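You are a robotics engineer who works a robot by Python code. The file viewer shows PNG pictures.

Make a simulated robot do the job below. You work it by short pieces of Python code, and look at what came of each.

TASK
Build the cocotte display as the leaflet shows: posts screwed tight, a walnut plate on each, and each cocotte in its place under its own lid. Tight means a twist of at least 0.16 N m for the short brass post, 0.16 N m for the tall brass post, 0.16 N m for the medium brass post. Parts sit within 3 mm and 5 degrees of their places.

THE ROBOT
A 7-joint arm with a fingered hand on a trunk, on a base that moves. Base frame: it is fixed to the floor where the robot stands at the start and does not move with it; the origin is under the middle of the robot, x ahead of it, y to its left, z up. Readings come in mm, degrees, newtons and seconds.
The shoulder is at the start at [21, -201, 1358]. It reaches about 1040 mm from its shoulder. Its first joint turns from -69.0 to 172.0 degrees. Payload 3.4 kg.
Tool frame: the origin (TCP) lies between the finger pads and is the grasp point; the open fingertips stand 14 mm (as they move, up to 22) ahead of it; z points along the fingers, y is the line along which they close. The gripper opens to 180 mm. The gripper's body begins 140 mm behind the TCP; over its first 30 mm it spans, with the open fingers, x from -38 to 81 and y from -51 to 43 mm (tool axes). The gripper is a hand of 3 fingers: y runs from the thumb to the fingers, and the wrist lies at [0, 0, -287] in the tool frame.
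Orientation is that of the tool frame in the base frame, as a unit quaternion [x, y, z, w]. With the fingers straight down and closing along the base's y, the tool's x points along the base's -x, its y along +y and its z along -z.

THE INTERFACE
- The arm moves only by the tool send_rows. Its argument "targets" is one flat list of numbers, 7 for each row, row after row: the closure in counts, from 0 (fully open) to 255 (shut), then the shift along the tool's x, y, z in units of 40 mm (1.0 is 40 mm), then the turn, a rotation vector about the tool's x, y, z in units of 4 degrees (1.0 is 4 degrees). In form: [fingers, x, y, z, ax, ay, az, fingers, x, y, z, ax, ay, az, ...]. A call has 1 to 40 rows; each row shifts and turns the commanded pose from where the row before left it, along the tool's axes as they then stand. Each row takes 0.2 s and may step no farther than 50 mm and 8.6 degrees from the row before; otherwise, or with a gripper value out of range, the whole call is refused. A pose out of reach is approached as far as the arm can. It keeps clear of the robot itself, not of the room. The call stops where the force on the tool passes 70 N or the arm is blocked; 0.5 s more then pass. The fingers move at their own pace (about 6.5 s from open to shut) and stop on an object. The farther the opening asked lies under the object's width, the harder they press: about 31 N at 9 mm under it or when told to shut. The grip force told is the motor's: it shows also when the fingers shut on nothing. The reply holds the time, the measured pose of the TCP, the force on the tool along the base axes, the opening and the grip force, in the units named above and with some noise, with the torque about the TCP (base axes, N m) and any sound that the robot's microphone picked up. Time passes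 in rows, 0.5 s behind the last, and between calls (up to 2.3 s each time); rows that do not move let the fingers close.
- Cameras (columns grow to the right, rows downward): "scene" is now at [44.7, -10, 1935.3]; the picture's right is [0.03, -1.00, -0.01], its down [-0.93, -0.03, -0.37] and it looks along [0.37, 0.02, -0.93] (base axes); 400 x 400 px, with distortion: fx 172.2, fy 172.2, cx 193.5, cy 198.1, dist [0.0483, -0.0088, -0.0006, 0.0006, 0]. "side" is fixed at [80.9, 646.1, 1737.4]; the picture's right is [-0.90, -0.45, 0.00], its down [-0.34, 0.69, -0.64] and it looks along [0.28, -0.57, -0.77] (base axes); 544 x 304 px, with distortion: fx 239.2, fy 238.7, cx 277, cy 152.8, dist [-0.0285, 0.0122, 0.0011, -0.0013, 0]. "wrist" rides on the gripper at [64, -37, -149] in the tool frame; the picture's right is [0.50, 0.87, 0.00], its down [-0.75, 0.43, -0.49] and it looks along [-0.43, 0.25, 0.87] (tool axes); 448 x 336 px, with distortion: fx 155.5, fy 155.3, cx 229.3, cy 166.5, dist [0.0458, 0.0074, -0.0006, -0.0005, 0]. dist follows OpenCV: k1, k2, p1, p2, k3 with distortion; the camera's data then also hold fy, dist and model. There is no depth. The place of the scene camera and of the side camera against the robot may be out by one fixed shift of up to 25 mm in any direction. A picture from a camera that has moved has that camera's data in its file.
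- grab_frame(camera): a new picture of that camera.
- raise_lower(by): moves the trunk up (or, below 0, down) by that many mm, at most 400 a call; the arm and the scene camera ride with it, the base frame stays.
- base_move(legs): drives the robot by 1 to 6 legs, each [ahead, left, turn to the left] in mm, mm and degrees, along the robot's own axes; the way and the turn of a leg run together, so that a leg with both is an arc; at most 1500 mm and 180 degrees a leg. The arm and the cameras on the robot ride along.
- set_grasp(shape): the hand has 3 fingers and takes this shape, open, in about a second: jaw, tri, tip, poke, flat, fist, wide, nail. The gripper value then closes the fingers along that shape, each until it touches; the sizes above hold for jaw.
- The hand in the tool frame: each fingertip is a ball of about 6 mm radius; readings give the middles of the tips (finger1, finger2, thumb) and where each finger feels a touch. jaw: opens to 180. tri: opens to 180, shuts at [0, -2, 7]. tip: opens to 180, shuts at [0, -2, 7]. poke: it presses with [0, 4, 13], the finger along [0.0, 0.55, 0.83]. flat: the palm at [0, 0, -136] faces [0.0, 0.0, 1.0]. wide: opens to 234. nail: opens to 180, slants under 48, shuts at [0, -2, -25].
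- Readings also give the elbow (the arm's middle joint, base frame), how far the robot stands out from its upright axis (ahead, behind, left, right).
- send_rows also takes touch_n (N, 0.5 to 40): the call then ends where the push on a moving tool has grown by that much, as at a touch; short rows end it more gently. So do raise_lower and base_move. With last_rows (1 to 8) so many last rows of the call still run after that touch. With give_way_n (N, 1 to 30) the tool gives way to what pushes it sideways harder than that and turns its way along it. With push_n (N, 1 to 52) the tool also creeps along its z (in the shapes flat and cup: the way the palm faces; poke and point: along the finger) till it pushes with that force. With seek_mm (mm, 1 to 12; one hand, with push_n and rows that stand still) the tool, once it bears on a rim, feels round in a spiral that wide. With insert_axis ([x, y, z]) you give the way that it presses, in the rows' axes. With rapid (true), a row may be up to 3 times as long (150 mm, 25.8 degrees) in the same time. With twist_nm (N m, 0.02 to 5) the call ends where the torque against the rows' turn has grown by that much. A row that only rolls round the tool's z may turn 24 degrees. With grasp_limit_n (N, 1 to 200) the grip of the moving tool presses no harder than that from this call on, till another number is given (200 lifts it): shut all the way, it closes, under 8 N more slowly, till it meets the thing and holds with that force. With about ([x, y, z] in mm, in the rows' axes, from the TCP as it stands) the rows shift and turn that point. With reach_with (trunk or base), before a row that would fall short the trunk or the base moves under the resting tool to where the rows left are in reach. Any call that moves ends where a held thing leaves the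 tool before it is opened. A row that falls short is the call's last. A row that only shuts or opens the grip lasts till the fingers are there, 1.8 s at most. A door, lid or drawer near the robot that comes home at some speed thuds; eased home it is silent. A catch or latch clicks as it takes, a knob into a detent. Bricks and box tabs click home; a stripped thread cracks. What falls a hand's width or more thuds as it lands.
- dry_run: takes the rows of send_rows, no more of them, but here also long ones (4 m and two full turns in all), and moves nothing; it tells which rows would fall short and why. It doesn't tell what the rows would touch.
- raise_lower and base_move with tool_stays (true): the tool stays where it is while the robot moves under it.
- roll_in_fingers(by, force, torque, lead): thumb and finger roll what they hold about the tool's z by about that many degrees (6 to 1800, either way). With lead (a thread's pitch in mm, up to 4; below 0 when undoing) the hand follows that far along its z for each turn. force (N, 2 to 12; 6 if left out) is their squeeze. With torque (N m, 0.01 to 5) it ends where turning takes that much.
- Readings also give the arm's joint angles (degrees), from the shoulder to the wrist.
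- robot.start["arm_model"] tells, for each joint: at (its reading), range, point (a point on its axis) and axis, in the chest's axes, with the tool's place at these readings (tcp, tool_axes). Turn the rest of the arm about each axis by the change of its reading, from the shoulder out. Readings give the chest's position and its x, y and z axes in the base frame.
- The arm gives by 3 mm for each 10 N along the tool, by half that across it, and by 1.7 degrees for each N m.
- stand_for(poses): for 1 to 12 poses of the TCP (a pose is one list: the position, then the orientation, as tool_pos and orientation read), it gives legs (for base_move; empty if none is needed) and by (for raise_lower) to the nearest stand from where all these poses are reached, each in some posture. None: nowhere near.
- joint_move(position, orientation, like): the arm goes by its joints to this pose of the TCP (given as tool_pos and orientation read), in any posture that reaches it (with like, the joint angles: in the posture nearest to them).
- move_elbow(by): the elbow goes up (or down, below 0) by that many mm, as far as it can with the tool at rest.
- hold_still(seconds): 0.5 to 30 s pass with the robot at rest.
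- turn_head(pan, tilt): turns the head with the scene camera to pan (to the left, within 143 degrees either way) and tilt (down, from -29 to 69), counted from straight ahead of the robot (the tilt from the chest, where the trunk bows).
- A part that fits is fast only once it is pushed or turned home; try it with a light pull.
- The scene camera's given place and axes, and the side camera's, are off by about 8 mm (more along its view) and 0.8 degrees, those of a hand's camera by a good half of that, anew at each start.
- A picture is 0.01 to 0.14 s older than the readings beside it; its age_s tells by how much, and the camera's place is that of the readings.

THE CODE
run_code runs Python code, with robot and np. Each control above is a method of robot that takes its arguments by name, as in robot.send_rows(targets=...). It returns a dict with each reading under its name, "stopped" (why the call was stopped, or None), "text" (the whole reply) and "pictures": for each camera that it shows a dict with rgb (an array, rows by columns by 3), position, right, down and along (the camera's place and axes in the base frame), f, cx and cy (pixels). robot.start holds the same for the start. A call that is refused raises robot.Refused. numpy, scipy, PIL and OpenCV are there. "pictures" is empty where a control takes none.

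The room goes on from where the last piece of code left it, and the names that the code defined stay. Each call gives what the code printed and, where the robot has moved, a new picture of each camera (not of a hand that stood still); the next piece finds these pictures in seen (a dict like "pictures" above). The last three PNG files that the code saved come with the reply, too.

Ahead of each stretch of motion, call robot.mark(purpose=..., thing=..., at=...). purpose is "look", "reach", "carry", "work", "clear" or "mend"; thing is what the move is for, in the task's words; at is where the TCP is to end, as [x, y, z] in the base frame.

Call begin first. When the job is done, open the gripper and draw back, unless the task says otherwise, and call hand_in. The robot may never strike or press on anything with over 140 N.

Request:
begin()

```text
The code runs in /workdir/runs/start0.
clock: 0.0
tool_pos: [325.2, -571.8, 1181.0]
orientation: [0.001, 1.0, -0.001, 0.001]
force: [-0.5, -0.5, 0.1]
ft_torque: [-0.02, -0.02, -0.03]
finger_gap: 179.9
grasp_force: 0.1
shape: jaw
fingertips: [[82.3, 47.9, 6.9], [-82.5, 47.3, 7.2], [0.3, -95.8, 7.5]]
joint angles: [66.7, 104.6, -52.3, 120.2, 102.2, -100.0, -71.5]
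elbow: [-35.1, -578.9, 1403.6]
trunk travel left (down, up): [-463.0, 79.0]
robot x, y, heading: [-0.1, 1.0, -0.0]
stands out: [418.0, 258.0, 239.0, 675.0]
chest position: [2.4, -9.3, 1358.9]
chest axes: [[1.0, 0.0, -0.0042], [0.0, 1.0, 0.0064], [0.0042, -0.0064, 1.0]]
head pan, tilt: [2.0, 68.0]
at 0 s; pictures: scene, wrist, side
```

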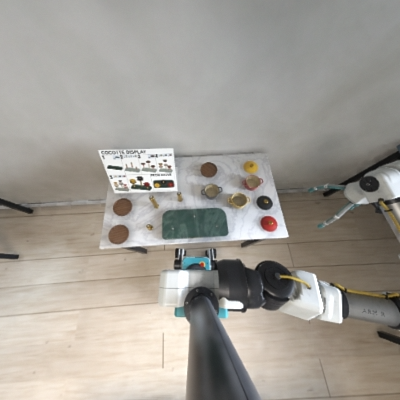

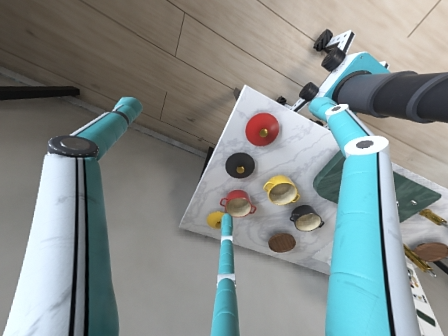

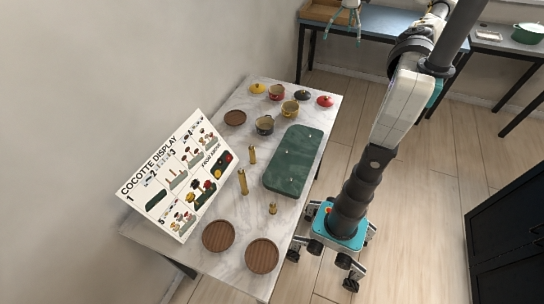

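```python
from PIL import Image
import cv2, json
S=robot.start
print({k:v for k,v in S.items() if k not in('pictures',)})
for k,p in S['pictures'].items():
    print(k,{a:b for a,b in p.items() if a!='rgb'})
def crop(p,box,scale,name):
    im=Image.fromarray(p['rgb'] if isinstance(p,dict) else p).crop(box)
    im=im.resize((int(im.width*scale),int(im.height*scale)),Image.LANCZOS); im.save(name)
crop(S['pictures']['scene'],(90,140,300,260),6,'a.png')
crop(S['pictures']['side'],(100,60,360,304),5,'b.png')
crop(S['pictures']['wrist'],(170,70,448,336),4,'c.png')
```

```text
{'stopped': None, 'text': 'clock: 0.0\ntool_pos: [325.2, -571.8, 1181.0]\norientation: [0.001, 1.0, -0.001, 0.001]\nforce: [-0.5, -0.5, 0.1]\nft_torque: [-0.02, -0.02, -0.03]\nfinger_gap: 179.9\ngrasp_force: 0.1\nshape: jaw\nfingertips: [[82.3, 47.9, 6.9], [-82.5, 47.3, 7.2], [0.3, -95.8, 7.5]]\njoint angles: [66.7, 104.6, -52.3, 120.2, 102.2, -100.0, -71.5]\nelbow: [-35.1, -578.9, 1403.6]\ntrunk travel left (down, up): [-463.0, 79.0]\nrobot x, y, heading: [-0.1, 1.0, -0.0]\nstands out: [418.0, 258.0, 239.0, 675.0]\nchest position: [2.4, -9.3, 1358.9]\nchest axes: [[1.0, 0.0, -0.0042], [0.0, 1.0, 0.0064], [0.0042, -0.0064, 1.0]]\nhead pan, tilt: [2.0, 68.0]', 'clock': 0.0, 'tool_pos': [325.2, -571.8, 1181.0], 'orientation': [0.001, 1.0, -0.001, 0.001], 'force': [-0.5, -0.5, 0.1], 'ft_torque': [-0.02, -0.02, -0.03], 'finger_gap': 179.9, 'grasp_force': 0.1, 'shape': 'jaw', 'fingertips': [[82.3, 47.9, 6.9], [-82.5, 47.3, 7.2], [0.3, -95.8, 7.5]], 'joint angles': [66.7, 104.6, -52.3, 120.2, 102.2, -100.0, -71.5], 'elbow': [-35.1, -578.9, 1403.6], 'trunk travel left (down, up)': [-463.0, 79.0], 'robot x, y, heading': [-0.1, 1.0, -0.0], 'stands out': [418.0, 258.0, 239.0, 675.0], 'chest position': [2.4, -9.3,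 1358.9], 'chest axes': [[1.0, 0.0, -0.0042], [0.0, 1.0, 0.0064], [0.0042, -0.0064, 1.0]], 'head pan, tilt': [2.0, 68.0], 'arm_model': {'at': [66.69, 104.62, -52.26, 120.19, 102.24, -99.96, -71.46], 'range': [[-66.0, 170.0], [-23.0, 147.0], [-147.0, 147.0], [2.0, 144.0], [-164.0, 164.0], [-115.0, 115.0], [-172.0, 172.0]], 'point': [[18.8, -117.4, 1.3], [18.8, -192.3, 1.8], [-8.0, -303.9, 14.0], [-40.1, -570.7, 51.0], [74.8, -564.9, 77.8], [321.2, -551.7, 120.5], [321.5, -552.5, 65.5]], 'axis': [[0.0, -1.0, 0.0064], [-0.3948, -0.0059, -0.9187], [-0.232, -0.9669, 0.1059], [-0.232, 0.1607, 0.9594], [0.9332, 0.3151, 0.1729], [0.3175, -0.9482, 0.0146], [0.0046, -0.0138, -0.9999]], 'slides': [False, False, False, False, False, False, False], 'tcp': [322.5, -555.7, -166.7], 'tool_axes': [[-1.0, 0.0005, -0.0046], [0.0006, 0.9999, -0.0138], [0.0046, -0.0138, -0.9999]]}}
scene {'position': array([  44.7,  -10. , 1935.3]), 'right': array([ 0.0346, -0.9994, -0.0064]), 'down': array([-0.9269, -0.0297, -0.3741]), 'along': array([ 0.3737,  0.0189, -0.9274]), 'f': 172.2, 'cx': 193.5, 'cy': 198.1, 'fy': 172.2, 'dist': array([ 0.0483, -0.0088, -0.0006,  0.0006,  0.    ]), 'model': 'radial', 'age_s': 0.113}
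wrist {'position': array([ 260.9, -608.5, 1330.4]), 'right': array([-5.013e-01,  8.653e-01,  1.000e-04]), 'down': array([0.7535, 0.4364, 0.4917]), 'along': array([ 0.4254,  0.2466, -0.8707]), 'f': 155.5, 'cx': 229.3, 'cy': 166.5, 'fy': 155.3, 'dist': array([ 0.0458,  0.0074, -0.0006, -0.0005,  0.    ]), 'model': 'radial', 'age_s': 0.106}
side {'position': array([  80.9,  646.1, 1737.4]), 'right': array([-0.8952, -0.4457,  0.    ]), 'down': array([-0.344 ,  0.6908, -0.6359]), 'along': array([ 0.2835, -0.5693, -0.7717]), 'f': 239.2, 'cx': 277.0, 'cy': 152.8, 'fy': 238.7, 'dist': array([-0.0285,  0.0122,  0.0011, -0.0013,  0.    ]), 'model': 'radial', 'age_s': 0.124}
at 0 s; pictures: a.png, b.png, c.png
```

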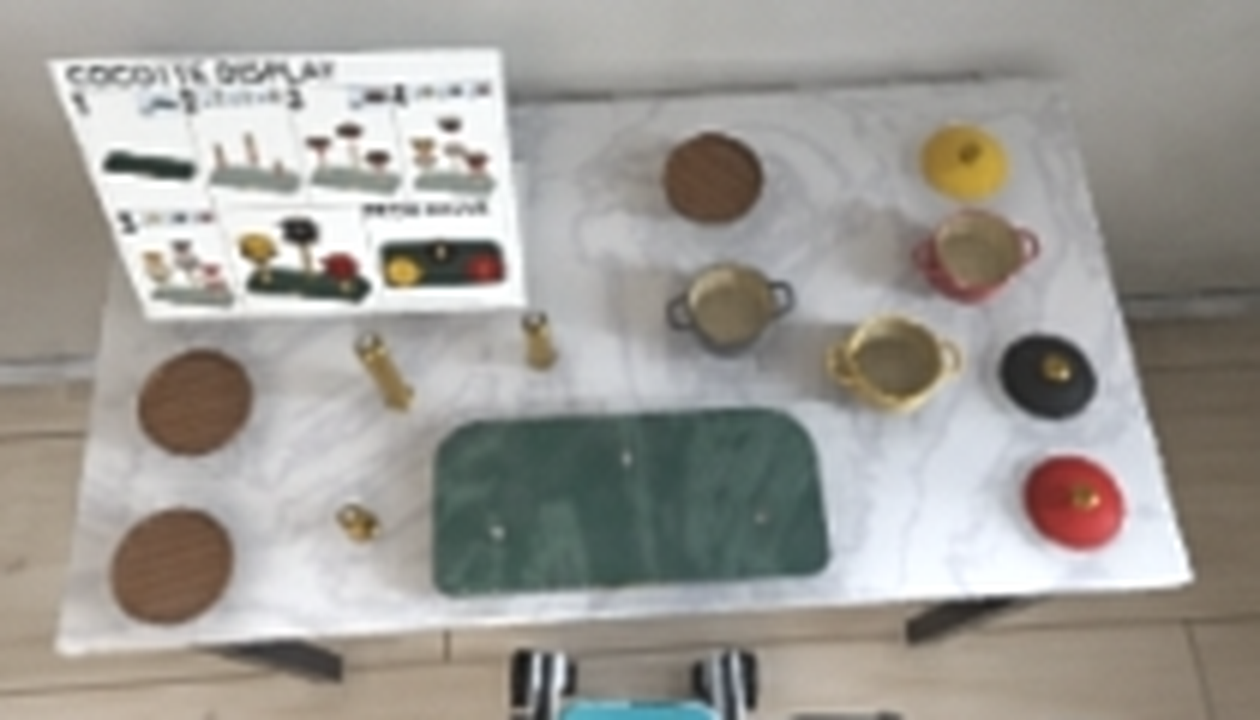

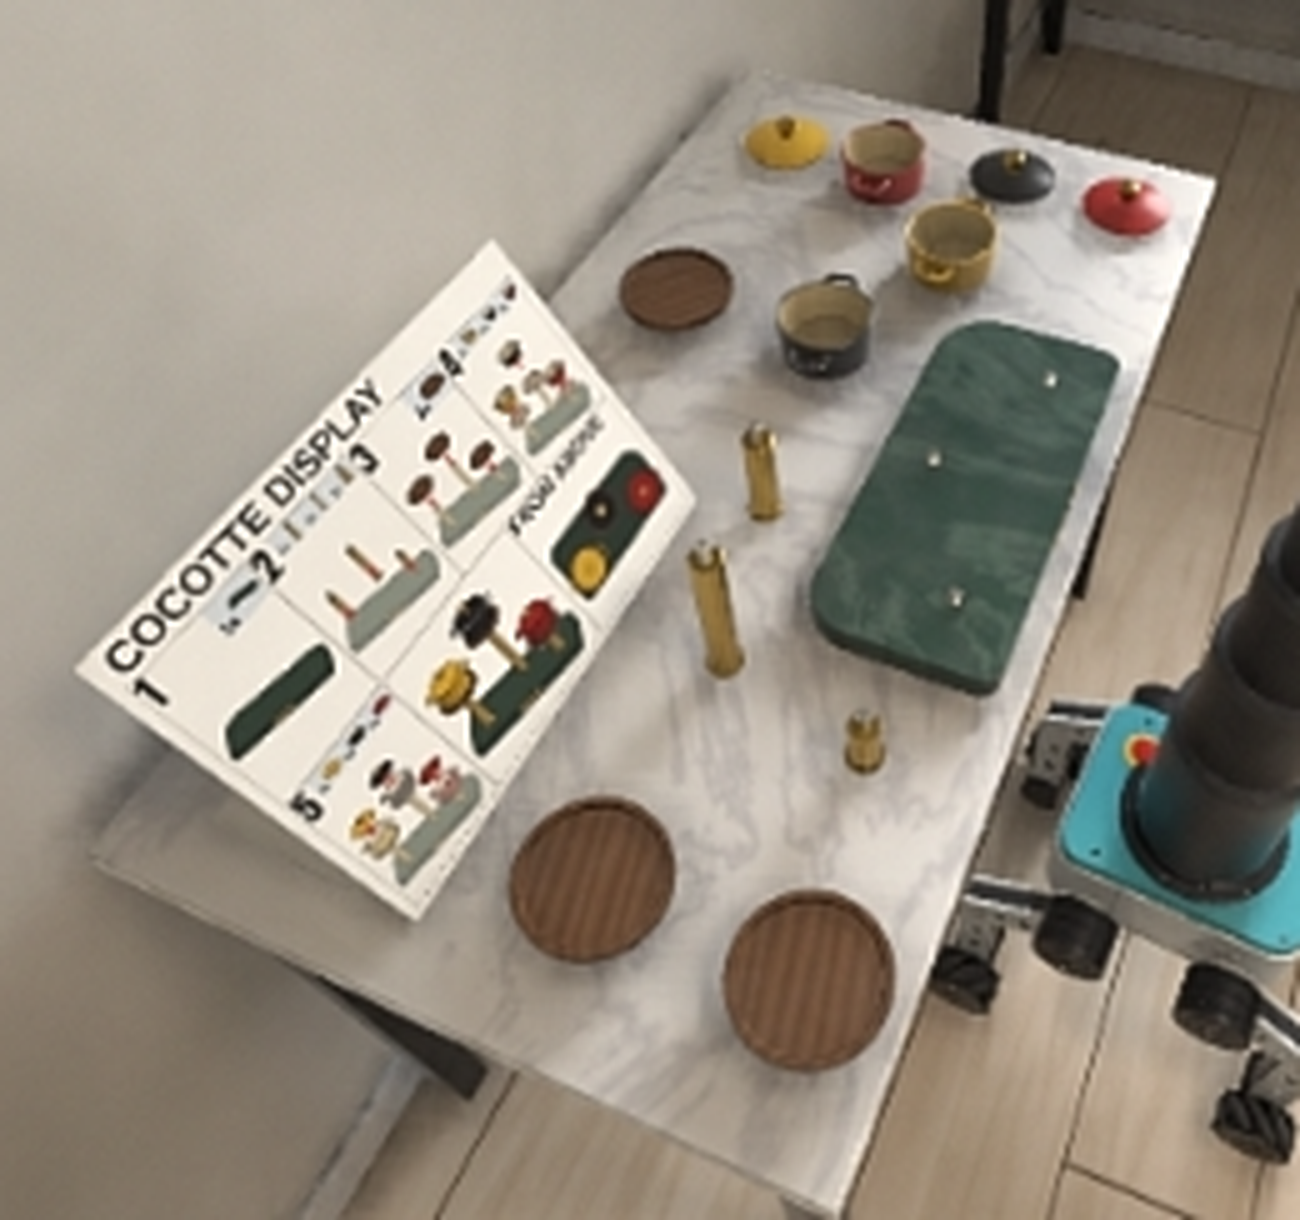

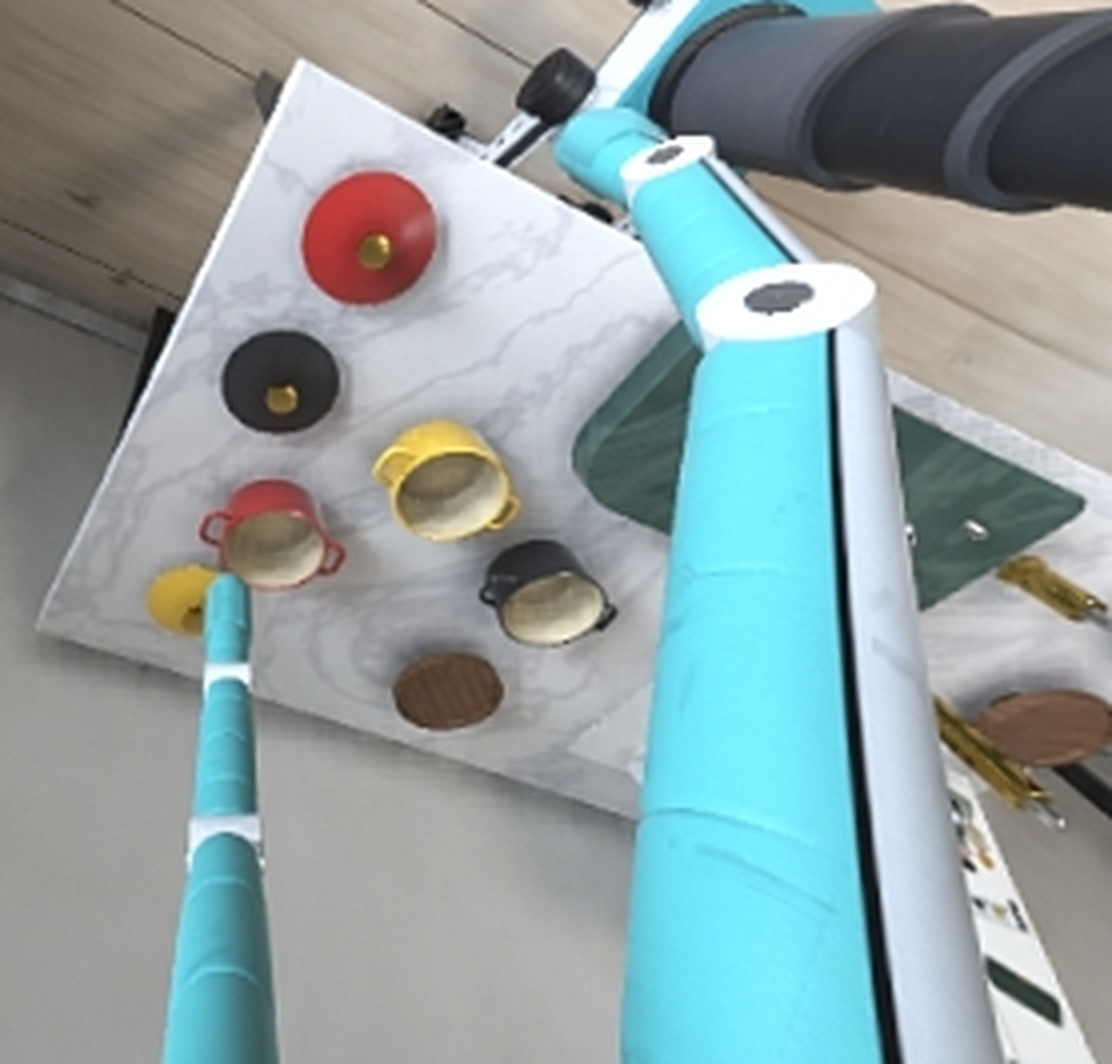

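```python
from scipy.spatial.transform import Rotation as Rot
from scipy.optimize import least_squares
np.set_printoptions(precision=2,suppress=True,linewidth=160)
def grab(cam,n=6):
    L=[]
    for i in range(n):
        r=robot.grab_frame(camera=cam); p=r['pictures'][cam]; L.append(p['rgb'].astype(np.float32))
    p=dict(p); p['rgb']=np.clip(np.mean(L,0)+.5,0,255).astype(np.uint8); p['f32']=np.mean(L,0); p['rd']={k:v for k,v in r.items() if k!='pictures'}
    return p
def KD(p): return np.array([[p['f'],0,p['cx']],[0,p.get('fy',p['f']),p['cy']],[0,0,1.]]),np.array(p['dist'],float)
def RR(p): return np.array([p['right'],p['down'],p['along']],float)
def proj(p,X):
    X=np.atleast_2d(np.array(X,float)); Xc=(X-p['position'])@RR(p).T
    K,D=KD(p); return cv2.projectPoints(Xc,np.zeros(3),np.zeros(3),K,D)[0][:,0]
def ray(p,uv):
    K,D=KD(p); uv=np.atleast_2d(np.array(uv,float))
    n=cv2.undistortPointsIter(uv[:,None],K,D,None,None,(3,100,1e-9))[:,0]
    d=np.c_[n,np.ones(len(n))]@RR(p); return d/np.linalg.norm(d,axis=1)[:,None]
def onz(p,uv,z):
    d=ray(p,uv); t=(z-p['position'][2])/d[:,2]; return p['position']+d*t[:,None]
def tri(obs):
    A=np.zeros((3,3));b=np.zeros(3)
    for p,uv in obs:
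        d=ray(p,uv)[0]; M=np.eye(3)-np.outer(d,d); A+=M; b+=M@p['position']
    X=np.linalg.solve(A,b); return X,[proj(p,X)[0]-uv for p,uv in obs]
sc0=grab('scene',10); sd0=grab('side',10); wr0=grab('wrist',10)
print(sc0['rd'])
def un(pt,box,s): return np.array([box[0]+pt[0]/s-.5, box[1]+pt[1]/s-.5])
A=lambda x,y:(sc0,un((x,y),(90,140),6)); B=lambda x,y:(sd0,un((x,y),(100,60),5)); C=lambda x,y:(wr0,un((x,y),(170,70),4))
pts={'tabFR':[A(1192,580),B(1216,180),C(300,60)],'tabFL':[A(58,655),B(835,1215)],'tabBR':[A(1062,78),B(752,70),C(37,628)],
'studL':[A(498,530),B(957,596),C(980,533)],'studM':[A(627,457),B(934,457)],'studR':[A(763,516),B(1051,378)],
'redknob':[A(1084,497),B(1131,188),C(374,251)],'blkknob':[A(1056,368),B(1016,158),C(282,398)],'yelknob':[A(969,152),B(787,124)],
'tallTop':[A(368,342),B(704,545),C(1055,820)],'medTop':[A(535,320),B(758,428)],'shortTop':[A(350,517),B(864,715)],
'tallBot':[A(398,397),B(726,662)],'medBot':[A(541,358),B(765,508),C(1015,570)],'shortBot':[A(363,527),B(865,757)],
'pl1':[A(173,565),B(809,979)],'pl2':[A(195,401),B(593,878)],'pl3':[A(713,177),B(677,288),C(448,690)],
'blk':[A(729,302),B(825,312),C(550,608)],'yel':[A(895,358),B(952,232),C(450,495)],'red':[A(977,248),B(884,150),C(273,549)],
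'lfTL':[A(48,60),B(75,668)],'lfTR':[A(499,48),B(492,239)],'lfBR':[A(526,305),B(698,497)],'lfBL':[A(146,319),B(415,921)]}
P0={}
for k,o in pts.items():
    X,e=tri(o); P0[k]=X; print(k,X,np.round(e,1).tolist())
def rect(p,TL,TR,BL,W=1400,H=900):
    u,v=np.meshgrid(np.linspace(-.03,1.03,W),np.linspace(-.03,1.03,H))
    X=TL+u.reshape(-1,1)*(TR-TL)+v.reshape(-1,1)*(BL-TL)
    m=proj(p,X).reshape(H,W,2).astype(np.float32)
    return cv2.remap(p['rgb'],m[...,0],m[...,1],cv2.INTER_LANCZOS4)
Image.fromarray(rect(sd0,P0['lfTL'],P0['lfTR'],P0['lfBL'])).save('a.png')
Image.fromarray(rect(sc0,P0['lfTL'],P0['lfTR'],P0['lfBL'])).save('b.png')
```

```text
{'stopped': None, 'text': 'taken', 'taken': ''}
tabFR [ 250.08 -567.38  864.31] [[-0.4, -0.7], [-0.1, -0.1], [0.5, -2.1]]
tabFL [147.19 561.58 862.87] [[0.4, -2.1], [3.4, 2.0]]
tabBR [ 855.64 -515.46  867.02] [[0.3, -0.2], [0.1, 0.4], [0.1, 0.3]]
studL [272.46 129.95 899.03] [[0.4, -1.4], [0.2, 0.6], [2.2, -1.2]]
studM [348.25   4.12 905.06] [[-0.0, -0.9], [1.0, 0.5]]
studR [ 290.16 -134.98  906.33] [[-0.0, -0.8], [0.8, 0.4]]
redknob [ 323.79 -459.92  898.8 ] [[0.0, -0.8], [0.1, 0.2], [0.8, -1.3]]
blkknob [ 460.76 -450.93  899.45] [[0.4, -0.4], [0.0, 0.3], [0.6, -0.2]]
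yelknob [ 718.47 -375.39  913.34] [[-0.0, -0.4], [0.4, 0.3]]
tallTop [ 425.02  250.21 1021.49] [[0.8, -1.6], [0.7, 1.6], [2.5, 0.0]]
medTop [467.26 101.14 982.17] [[-0.1, -1.1], [1.3, 0.8]]
shortTop [275.65 274.77 930.34] [[0.1, -1.7], [2.3, 1.2]]
tallBot [417.48 256.41 874.18] [[-0.0, -0.9], [1.3, 0.7]]
medBot [383.03 121.95 956.  ] [[-5.1, 7.0], [15.6, -0.8], [-24.7, 21.6]]
shortBot [277.01 277.46 866.51] [[0.1, -1.2], [1.6, 0.8]]
pl1 [228.18 451.72 898.3 ] [[0.1, -1.4], [2.2, 1.2]]
pl2 [396.88 461.07 905.08] [[-0.0, -1.1], [1.8, 0.9]]
pl3 [691.95 -90.42 891.17] [[0.8, -0.4], [0.1, 1.1], [0.6, 0.6]]
blk [ 525.42 -108.19  910.42] [[1.0, -0.8], [0.1, 1.3], [1.2, 0.4]]
yel [ 464.15 -280.42  911.85] [[0.6, -0.7], [0.2, 0.7], [0.8, -0.2]]
red [ 594.73 -377.87  912.46] [[0.6, -0.3], [0.1, 0.6], [0.5, 0.3]]
lfTL [ 639.34  547.05 1145.21] [[-0.3, -0.8], [1.5, 0.7]]
lfTR [ 674.24  135.37 1136.63] [[-0.1, -0.5], [0.6, 0.4]]
lfBR [527.97 124.01 880.84] [[-0.1, -0.8], [1.0, 0.6]]
lfBL [494.98 539.03 891.78] [[-0.1, -1.2], [2.0, 1.0]]
at 0 s; pictures: a.png, b.png
```

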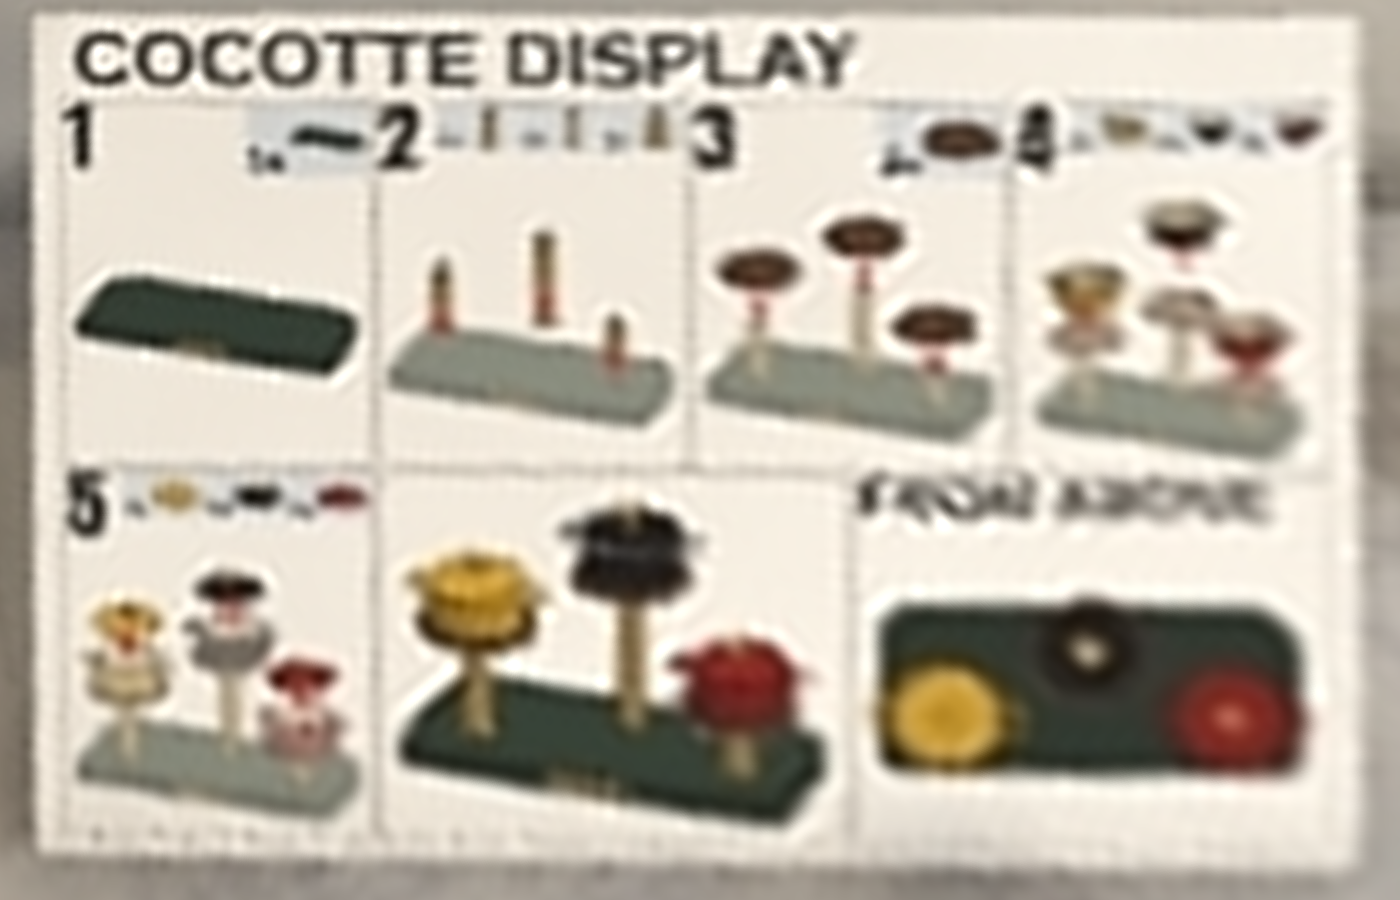

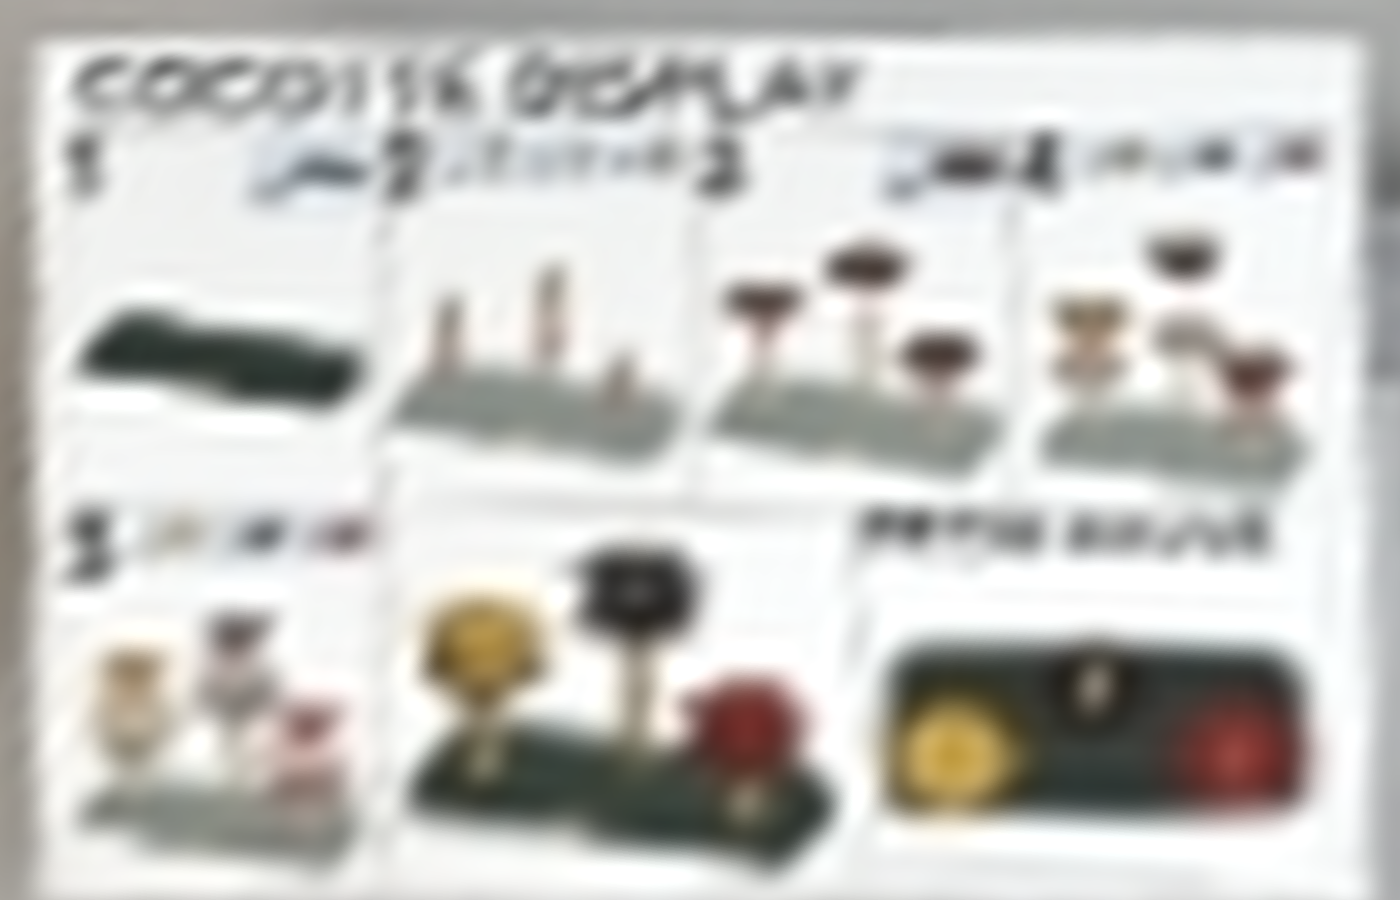

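```python
R0=np.array([[-1,0,0],[0,1,0],[0,0,-1.]])
def Rz(yaw): return Rot.from_euler('z',yaw,degrees=True).as_matrix()
def Rt(yaw): return Rz(yaw)@R0
def yaw_of(R): 
    M=R@R0.T; return np.degrees(np.arctan2(M[1,0],M[0,0]))
last=dict(S)
def pose(r=None):
    r=r or last; return np.array(r['tool_pos'],float),Rot.from_quat(r['orientation']).as_matrix()
def rows_from(p0,Rs0,poses,g):
    out=[];p,R=p0,Rs0
    for i,(q,Q) in enumerate(poses):
        d=R.T@(q-p)/40; w=Rot.from_matrix(R.T@Q).as_rotvec(degrees=True)/4
        gi=g[i] if hasattr(g,'__len__') else g
        out+= [float(gi),*map(float,d),*map(float,w)]; p,R=q,Q
    return out
def dry(wps,g=0):
    p,R=pose(); r=robot.dry_run(targets=rows_from(p,R,[(np.array(w[:3],float),Rt(w[3])) for w in wps],g)); return r
r=dry([(465,100,1080,0),(465,100,950,0),(465,100,1030,0),(272,130,1030,0),(272,130,970,0)]); print(r)
r=dry([(420,255,1100,0),(420,255,990,0),(348,4,1080,0),(348,4,1010,0),(348,4,1200,0)]); print(r['text'])
r=dry([(420,255,1100,0),(276,275,910,0),(276,275,1100,0),(290,-135,1100,0),(290,-135,930,0)]); print(r['text'])
r=dry([(420,255,1100,0),(228,452,1000,0),(228,452,880,0),(397,461,880,0)]); print(r['text'])
r=dry([(692,-90,880,0),(718,-375,890,0),(324,-460,890,0)]); print(r['text'])
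```

```text
{'stopped': None, 'text': 'every row is in reach\nfingertips at the last pose, as now bent (base frame): [[186.0, 180.0, 965.0], [352.0, 180.0, 964.0], [270.0, 36.0, 965.0]]', 'every row is in reach': '', 'fingertips at the last pose, as now bent (base frame)': [[186.0, 180.0, 965.0], [352.0, 180.0, 964.0], [270.0, 36.0, 965.0]], 'pictures': {}}
every row is in reach
fingertips at the last pose, as now bent (base frame): [[263.0, 54.0, 1195.0], [429.0, 54.0, 1194.0], [346.0, -90.0, 1195.0]]
would fall short: row 4, 5 (row 4: joint 4, 5 at its end (1 is at the shoulder); short by 102.0 mm and 0.0 degrees; another posture of the arm reaches the last pose; with reach_with the robot looks for a place from which the rows are in reach)
fingertips at the last pose, as now bent (base frame): [[205.0, -85.0, 925.0], [371.0, -85.0, 925.0], [288.0, -229.0, 925.0]]
would fall short: row 2, 3, 4 (row 2: joint 2 at its end (1 is at the shoulder); short by 156.0 mm and 0.0 degrees; no clear posture reaches the last pose from here; it does with the base 141.0 mm ahead and 141.0 to the left; it does with the tool turned by [30.0, 0.0, 0.0] degrees about the base axes; with reach_with the robot looks for a place from which the rows are in reach)
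fingertips at the last pose, as now bent (base frame): [[311.0, 511.0, 874.0], [477.0, 511.0, 874.0], [394.0, 367.0, 874.0]]
every row is in reach
fingertips at the last pose, as now bent (base frame): [[239.0, -410.0, 885.0], [405.0, -410.0, 884.0], [322.0, -554.0, 885.0]]
at 0 s; pictures: scene, wrist, side
```

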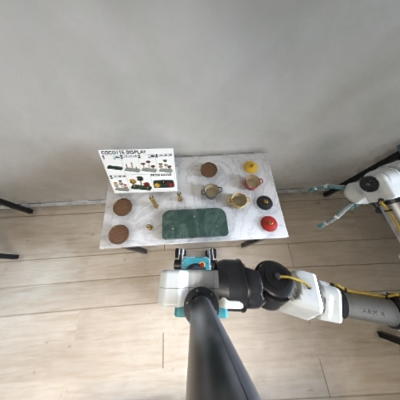

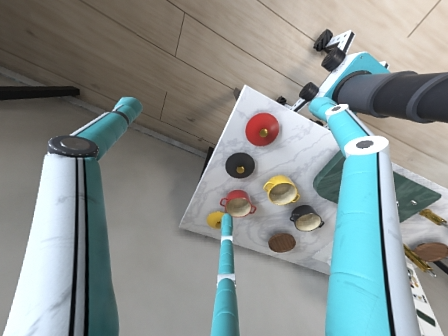

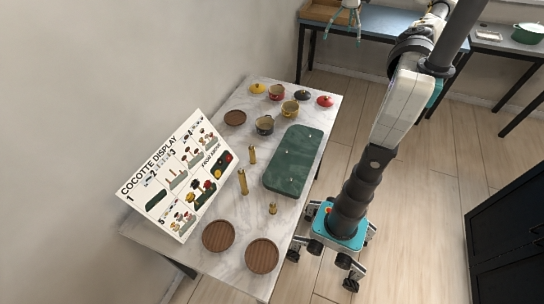

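```python
AM=S['arm_model']; q_at=np.array(AM['at']); rng_=np.array(AM['range']); Pj=np.array(AM['point']); Aj=np.array(AM['axis']); Aj/=np.linalg.norm(Aj,axis=1)[:,None]
tcp0=np.array(AM['tcp']); TA=np.array(AM['tool_axes']).T
def fk(q):
    R=np.eye(3);t=np.zeros(3);pts=[]
    for i in range(7):
        pts.append(R@Pj[i]+t)
        Ri=Rot.from_rotvec(Aj[i]*np.radians(q[i]-q_at[i])).as_matrix()
        t=t+R@(Pj[i]-Ri@Pj[i]); R=R@Ri
    return R@tcp0+t,R@TA,np.array(pts)
def ik(p,R,q0,chest):
    mid=rng_.mean(1); half=(rng_[:,1]-rng_[:,0])/2
    def f(q):
        a,b,_=fk(q); s=(q-mid)/half; s[6]=0
        return np.r_[a+chest-p,Rot.from_matrix(b@R.T).as_rotvec(degrees=True)*5,1.0*s**6,0.002*(q-q0)]
    s=least_squares(f,np.clip(q0,rng_[:,0]+1,rng_[:,1]-1),bounds=(rng_[:,0],rng_[:,1]),max_nfev=80)
    return s.x,np.linalg.norm(s.fun[:6])
T={'med':(465,100,950),'sL':(272,130,970),'tall':(420,255,990),'sM':(348,4,1010),'short':(276,275,910),'sR':(290,-135,930),'pl1':(228,452,885),'pl2':(397,461,885),'pl3':(692,-90,885),'blk':(525,-108,900),'yel':(464,-280,900),'red':(595,-378,900),'yl':(718,-375,895),'bl':(460,-451,895),'rl':(324,-460,895),'topM':(348,4,1160)}
for off in [(0,0,0),(-130,280,0),(-100,220,0),(0,0,-100),(0,60,-100),(-30,-60,-100)]:
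    print(off); ch=np.array([2.4,-9.3,1358.9])+off
    for k,v in T.items():
        q,e=ik(np.array(v,float),Rt(0),q_at,ch); print('  ',k,np.round(q),round(e,1),np.round(fk(q)[2][3]+ch))
qd=[0,1,0,0]
print(robot.stand_for(poses=[list(T[k])+qd for k in ['med','sL','tall','sM','short','sR','pl1','pl2']])['text'])
print(robot.stand_for(poses=[list(T[k])+qd for k in ['sL','topM','sR','pl3','blk','yel','red','yl','bl','rl']])['text'])
```

```text
(0, 0, 0)
   med [  82.   13. -100.  106.   79.  -80.    5.] 0.0 [ 399. -257. 1303.]
   sL [  84.    6. -105.  131.   75.  -82.   37.] 0.0 [ 404. -209. 1314.]
   tall [ 84.  -9. -97.  92.  84. -84.  11.] 0.0 [ 394. -110. 1319.]
   sM [  89.   29. -101.  138.   81.  -82.   20.] 0.0 [ 373. -360. 1350.]
   short [  68.  -13. -101.  103.   68.  -89.   28.] 0.0 [ 359.  -83. 1216.]
   sR [  22.   41.  -54.  144.   49. -115.  -12.] 23.7 [ 157. -435. 1085.]
   pl1 [ 49. -23. -97.  88.  50. -86.  20.] 79.4 [ 278.  -23. 1134.]
   pl2 [ 63. -23. -96.  71.  62. -75.   7.] 87.1 [ 325.  -23. 1203.]
   pl3 [ 69.  15. -82.  61.  72. -82. -44.] 0.0 [ 378. -273. 1232.]
   blk [ 73.  38. -95. 108.  72. -79. -17.] 0.0 [ 330. -411. 1262.]
   yel [ 63.  62. -86. 120.  69. -78. -31.] 0.0 [ 205. -529. 1270.]
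   red [ 65.  54. -81.  88.  76. -79. -56.] 0.0 [ 254. -494. 1263.]
   yl [ 73.  29. -84.  43.  82. -78. -76.] 0.0 [ 359. -362. 1263.]
   bl [ 53.  75. -76. 110.  74. -73. -55.] 0.0 [ 128. -566. 1294.]
   rl [ 41.  94. -76. 129.  69. -61. -49.] 0.0 [  31. -588. 1364.]
   topM [117.  29. -98. 136. 110. -77.  14.] 0.0 [ 338. -357. 1518.]
(-130, 280, 0)
   med [ 73.  40. -85.  98.  76. -86. -32.] 0.0 [ 193. -146. 1272.]
   sL [ 78.  53. -97. 136.  73. -84.  -6.] 0.0 [ 141. -211. 1306.]
   tall [ 87.  27. -99. 104.  85. -81. -12.] 0.0 [ 249.  -66. 1337.]
   sM [ 82.  64. -92. 124.  83. -84. -30.] 0.0 [  87. -253. 1335.]
   short [  74.   30. -101.  124.   67.  -82.    7.] 0.0 [ 226.  -85. 1258.]
   sR [ 54.  80. -75. 122.  74. -76. -47.] 0.0 [ -27. -296. 1314.]
   pl1 [  71.    3. -104.  109.   68.  -82.   20.] 0.0 [ 255.   90. 1231.]
   pl2 [ 72.  -3. -97.  77.  74. -80.  -8.] 0.0 [ 255.  128. 1241.]
   pl3 [ 76.  16. -93.  20.  90. -67. -85.] 61.6 [ 258.    1. 1268.]
   blk [ 69.  45. -82.  70.  79. -79. -64.] 0.0 [ 170. -170. 1263.]
   yel [ 64.  57. -75.  65.  80. -78. -83.] 0.0 [ 108. -227. 1266.]
   red [  74.   37.  -88.   20.   90.  -66. -106.] 73.7 [ 207. -127. 1276.]
   yl [  75.   33.  -93.   20.   90.  -56. -100.] 150.5 [ 221. -103. 1274.]
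   bl [  71.   46.  -82.   20.   90.  -72. -117.] 30.6 [ 166. -178. 1272.]
   rl [  56.   72.  -72.   58.   89.  -73. -105.] 0.0 [  22. -278. 1288.]
   topM [ 115.   63. -105.  123.  103.  -90.  -31.] 0.0 [  80. -249. 1440.]
(-100, 220, 0)
   med [ 80.  37. -95. 103.  79. -81. -22.] 0.0 [ 243. -187. 1300.]
   sL [ 79.  45. -99. 139.  72. -84.   6.] 0.0 [ 210. -230. 1301.]
   tall [ 87.  20. -99. 105.  85. -80.  -5.] 0.0 [ 292.  -85. 1339.]
   sM [ 86.  60. -96. 130.  82. -83. -19.] 0.0 [ 142. -298. 1343.]
   short [  75.   21. -103.  123.   68.  -82.   16.] 0.0 [ 277.  -88. 1257.]
   sR [ 53.  79. -76. 131.  70. -77. -37.] 0.0 [   8. -354. 1307.]
   pl1 [  69.   -6. -103.  103.   67.  -85.   22.] 0.0 [ 272.   89. 1216.]
   pl2 [ 71. -11. -96.  72.  72. -82.  -5.] 0.0 [ 271.  120. 1233.]
   pl3 [ 76.  12. -93.  20.  90. -71. -82.] 33.3 [ 292.  -34. 1267.]
   blk [ 67.  47. -81.  84.  76. -80. -53.] 0.0 [ 188. -240. 1256.]
   yel [ 64.  63. -79.  83.  80. -76. -69.] 0.0 [ 108. -309. 1277.]
   red [  75.   34.  -87.   20.   90.  -72. -104.] 33.1 [ 246. -172. 1274.]
   yl [ 76.  30. -92.  20.  90. -61. -99.] 110.5 [ 259. -148. 1274.]
   bl [  65.   56.  -74.   45.   84.  -77. -102.] 0.0 [ 143. -284. 1268.]
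   rl [ 48.  81. -69.  81.  88. -69. -91.] 0.0 [  -5. -358. 1313.]
   topM [ 115.   59. -104.  129.  105.  -88.  -21.] 0.0 [ 130. -293. 1453.]
(0, 0, -100)
   med [ 96.  13. -99. 110.  93. -80.   6.] 0.0 [ 401. -258. 1296.]
   sL [101.   6. -97. 133.  94. -77.  37.] 0.0 [ 401. -207. 1332.]
   tall [ 98.  -9. -94.  93.  98. -84.  11.] 0.0 [ 393. -111. 1312.]
   sM [108.  29. -99. 138. 100. -78.  17.] 0.0 [ 358. -358. 1367.]
   short [ 85. -14. -96. 108.  83. -86.  33.] 0.0 [ 384.  -76. 1223.]
   sR [  50.   44.  -57.  144.   83. -115.    2.] 53.4 [ 260. -448. 1084.]
   pl1 [ 68. -23. -94.  96.  67. -84.  28.] 85.3 [ 338.  -23. 1131.]
   pl2 [ 77. -23. -93.  77.  75. -78.  10.] 82.9 [ 353.  -22. 1179.]
   pl3 [ 81.  19. -88.  70.  83. -85. -40.] 0.0 [ 390. -299. 1204.]
   blk [ 87.  39. -98. 114.  84. -81. -15.] 0.0 [ 339. -421. 1243.]
   yel [ 80.  66. -92. 126.  81. -84. -29.] 0.0 [ 206. -539. 1231.]
   red [ 75.  57. -80.  94.  82. -88. -54.] 0.0 [ 251. -507. 1207.]
   yl [ 81.  35. -85.  54.  85. -85. -71.] 0.0 [ 351. -396. 1213.]
   bl [ 72.  80. -82. 115.  83. -82. -55.] 0.0 [ 117. -575. 1236.]
   rl [ 49. 101. -68. 135.  82. -71. -53.] 0.0 [  -2. -585. 1300.]
   topM [125.  29. -90. 129. 125. -84.   8.] 0.0 [ 307. -361. 1466.]
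(0, 60, -100)
   med [  96.   22. -100.  116.   92.  -81.    4.] 0.0 [ 388. -256. 1295.]
   sL [102.  15. -99. 142.  93. -77.  36.] 0.0 [ 394. -209. 1334.]
   tall [101.   0. -97. 104.  99. -81.  12.] 0.0 [ 400. -109. 1329.]
   sM [ 109.   39. -101.  143.  100.  -79.   12.] 0.0 [ 324. -358. 1362.]
   short [ 88.  -6. -99. 119.  84. -83.  35.] 0.0 [ 400.  -69. 1245.]
   sR [  40.   53.  -44.  144.   83. -115.  -10.] 59.1 [ 200. -435. 1085.]
   pl1 [ 69. -23. -94.  98.  69. -91.  30.] 44.2 [ 339.   37. 1133.]
   pl2 [ 77. -23. -93.  76.  77. -83.  10.] 40.4 [ 354.   38. 1183.]
   pl3 [ 81.  26. -89.  72.  84. -85. -43.] 0.0 [ 378. -280. 1209.]
   blk [ 86.  47. -97. 115.  84. -82. -21.] 0.0 [ 307. -400. 1239.]
   yel [ 76.  72. -87. 123.  81. -84. -38.] 0.0 [ 169. -497. 1229.]
   red [ 78.  60. -84.  88.  85. -85. -62.] 0.0 [ 237. -459. 1221.]
   yl [ 82.  34. -87.  44.  87. -84. -81.] 0.0 [ 354. -333. 1219.]
   bl [ 69.  82. -79. 108.  84. -81. -64.] 0.0 [ 102. -518. 1238.]
   rl [ 48. 103. -69. 128.  85. -69. -63.] 0.0 [ -15. -523. 1312.]
   topM [129.  39. -93. 134. 127. -85.   3.] 0.0 [ 273. -355. 1461.]
(-30, -60, -100)
   med [ 95.   4. -99.  96.  94. -81.   2.] 0.0 [ 376. -254. 1290.]
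   sL [ 99.  -1. -96. 121.  95. -79.  31.] 0.0 [ 370. -220. 1320.]
   tall [ 95. -19. -92.  75.  95. -88.   3.] 0.0 [ 343. -105. 1289.]
   sM [106.  19. -98. 128. 101. -79.  16.] 0.0 [ 351. -359. 1360.]
   short [ 82. -22. -94.  92.  82. -89.  24.] 0.0 [ 333.  -89. 1209.]
   sR [  54.   36.  -64.  144.   77. -115.    9.] 19.5 [ 266. -463. 1079.]
   pl1 [ 69. -23. -94.  91.  67. -77.  24.] 123.3 [ 310.  -83. 1138.]
   pl2 [ 76. -23. -94.  74.  73. -71.   8.] 128.4 [ 323.  -82. 1178.]
   pl3 [ 83.   6. -92.  51.  86. -84. -45.] 0.0 [ 374. -272. 1214.]
   blk [ 88.  29. -99. 104.  86. -81. -15.] 0.0 [ 342. -422. 1245.]
   yel [ 85.  56. -96. 121.  82. -82. -24.] 0.0 [ 233. -562. 1239.]
   red [ 74.  49. -78.  90.  80. -90. -50.] 0.0 [ 260. -531. 1195.]
   yl [ 83.  25. -90.  43.  88. -84. -72.] 0.0 [ 352. -393. 1221.]
   bl [ 78.  72. -89. 115.  83. -82. -47.] 0.0 [ 136. -619. 1234.]
   rl [ 49.  91. -65. 137.  79. -78. -43.] 0.0 [  16. -647. 1260.]
   topM [123.  20. -90. 119. 123. -84.   8.] 0.0 [ 304. -361. 1464.]
legs: [[0.0, 225.0, 0.0]]
by: 0.0
legs: [[75.0, -150.0, 0.0]]
by: -200.0
at 0 s; pictures: scene, wrist, side
```

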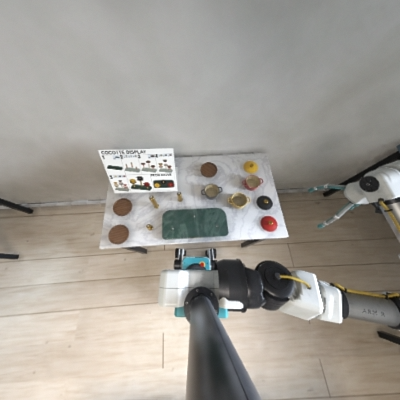

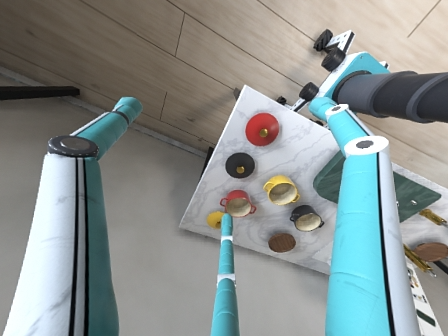

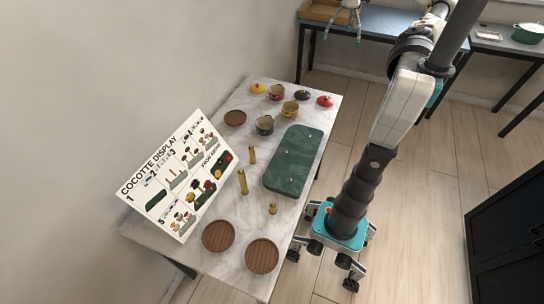

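```python
print('cabinet',onz(sd0,[(467,262),(478,300)],0))
KEYS=['clock','tool_pos','force','ft_torque','finger_gap','grasp_force','fingertips','joint angles']
def show(r,full=False):
    global last
    if 'tool_pos' in r: last={k:v for k,v in r.items() if k!='pictures'}
    if full: print(r['text'])
    else:
        skip=('elbow','trunk travel','stands out','chest','head pan','orientation','shape','robot x')
        print(' | '.join(l for l in r['text'].split('\n') if not l.startswith(skip)))
    p,R=pose(); print('   stopped:',r['stopped'],' yaw %.1f'%yaw_of(R),'tilt',np.degrees(R[:2,2]))
    return r
V={'w0':wr0}; wr0['pose']=pose(S)
def snap(name,n=6):
    p=grab('wrist',n); p['pose']=pose(); p['tips']=np.array(last['fingertips']); V[name]=p; return p
robot.mark(purpose='reach',thing='medium brass post',at=[465,100,955])
r=show(robot.base_move(legs=[[-80,210,0]]),True)
w=snap('w1'); sc1=grab('scene',8)
print({k:v for k,v in w.items() if k in('position','right','down','along')})
crop(w,(0,0,448,336),3,'a.png')
```

```text
cabinet [[-896.7  -345.82    0.  ]
 [-956.96 -123.76    0.  ]]
clock: 1.9
tool_pos: [243.7, -369.9, 1179.0]
orientation: [-0.001, 1.0, 0.003, -0.001]
force: [-0.6, -1.4, -0.5]
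ft_torque: [0.01, -0.02, 0.0]
finger_gap: 179.9
grasp_force: 0.0
shape: jaw
fingertips: [[82.3, 47.9, 6.9], [-82.5, 47.3, 7.2], [0.3, -95.8, 7.5]]
joint angles: [66.5, 104.8, -52.8, 119.2, 102.2, -99.5, -72.5]
elbow: [-121.6, -375.2, 1403.8]
trunk travel left (down, up): [-463.0, 79.0]
robot x, y, heading: [-83.0, 203.0, 0.2]
stands out: [417.0, 286.0, 256.0, 681.0]
chest position: [-79.3, 195.9, 1356.9]
chest axes: [[1.0, 0.0029, -0.0042], [-0.0029, 1.0, 0.007], [0.0042, -0.007, 1.0]]
head pan, tilt: [2.0, 68.0]
   stopped: None  yaw 0.1 tilt [-0.11  0.34]
{'position': array([ 179.4, -407.9, 1327.5]), 'right': array([-0.5 ,  0.87,  0.01]), 'down': array([0.76, 0.43, 0.49]), 'along': array([ 0.42,  0.25, -0.87])}
at 2 s; pictures: scene, wrist, side, a.png
```

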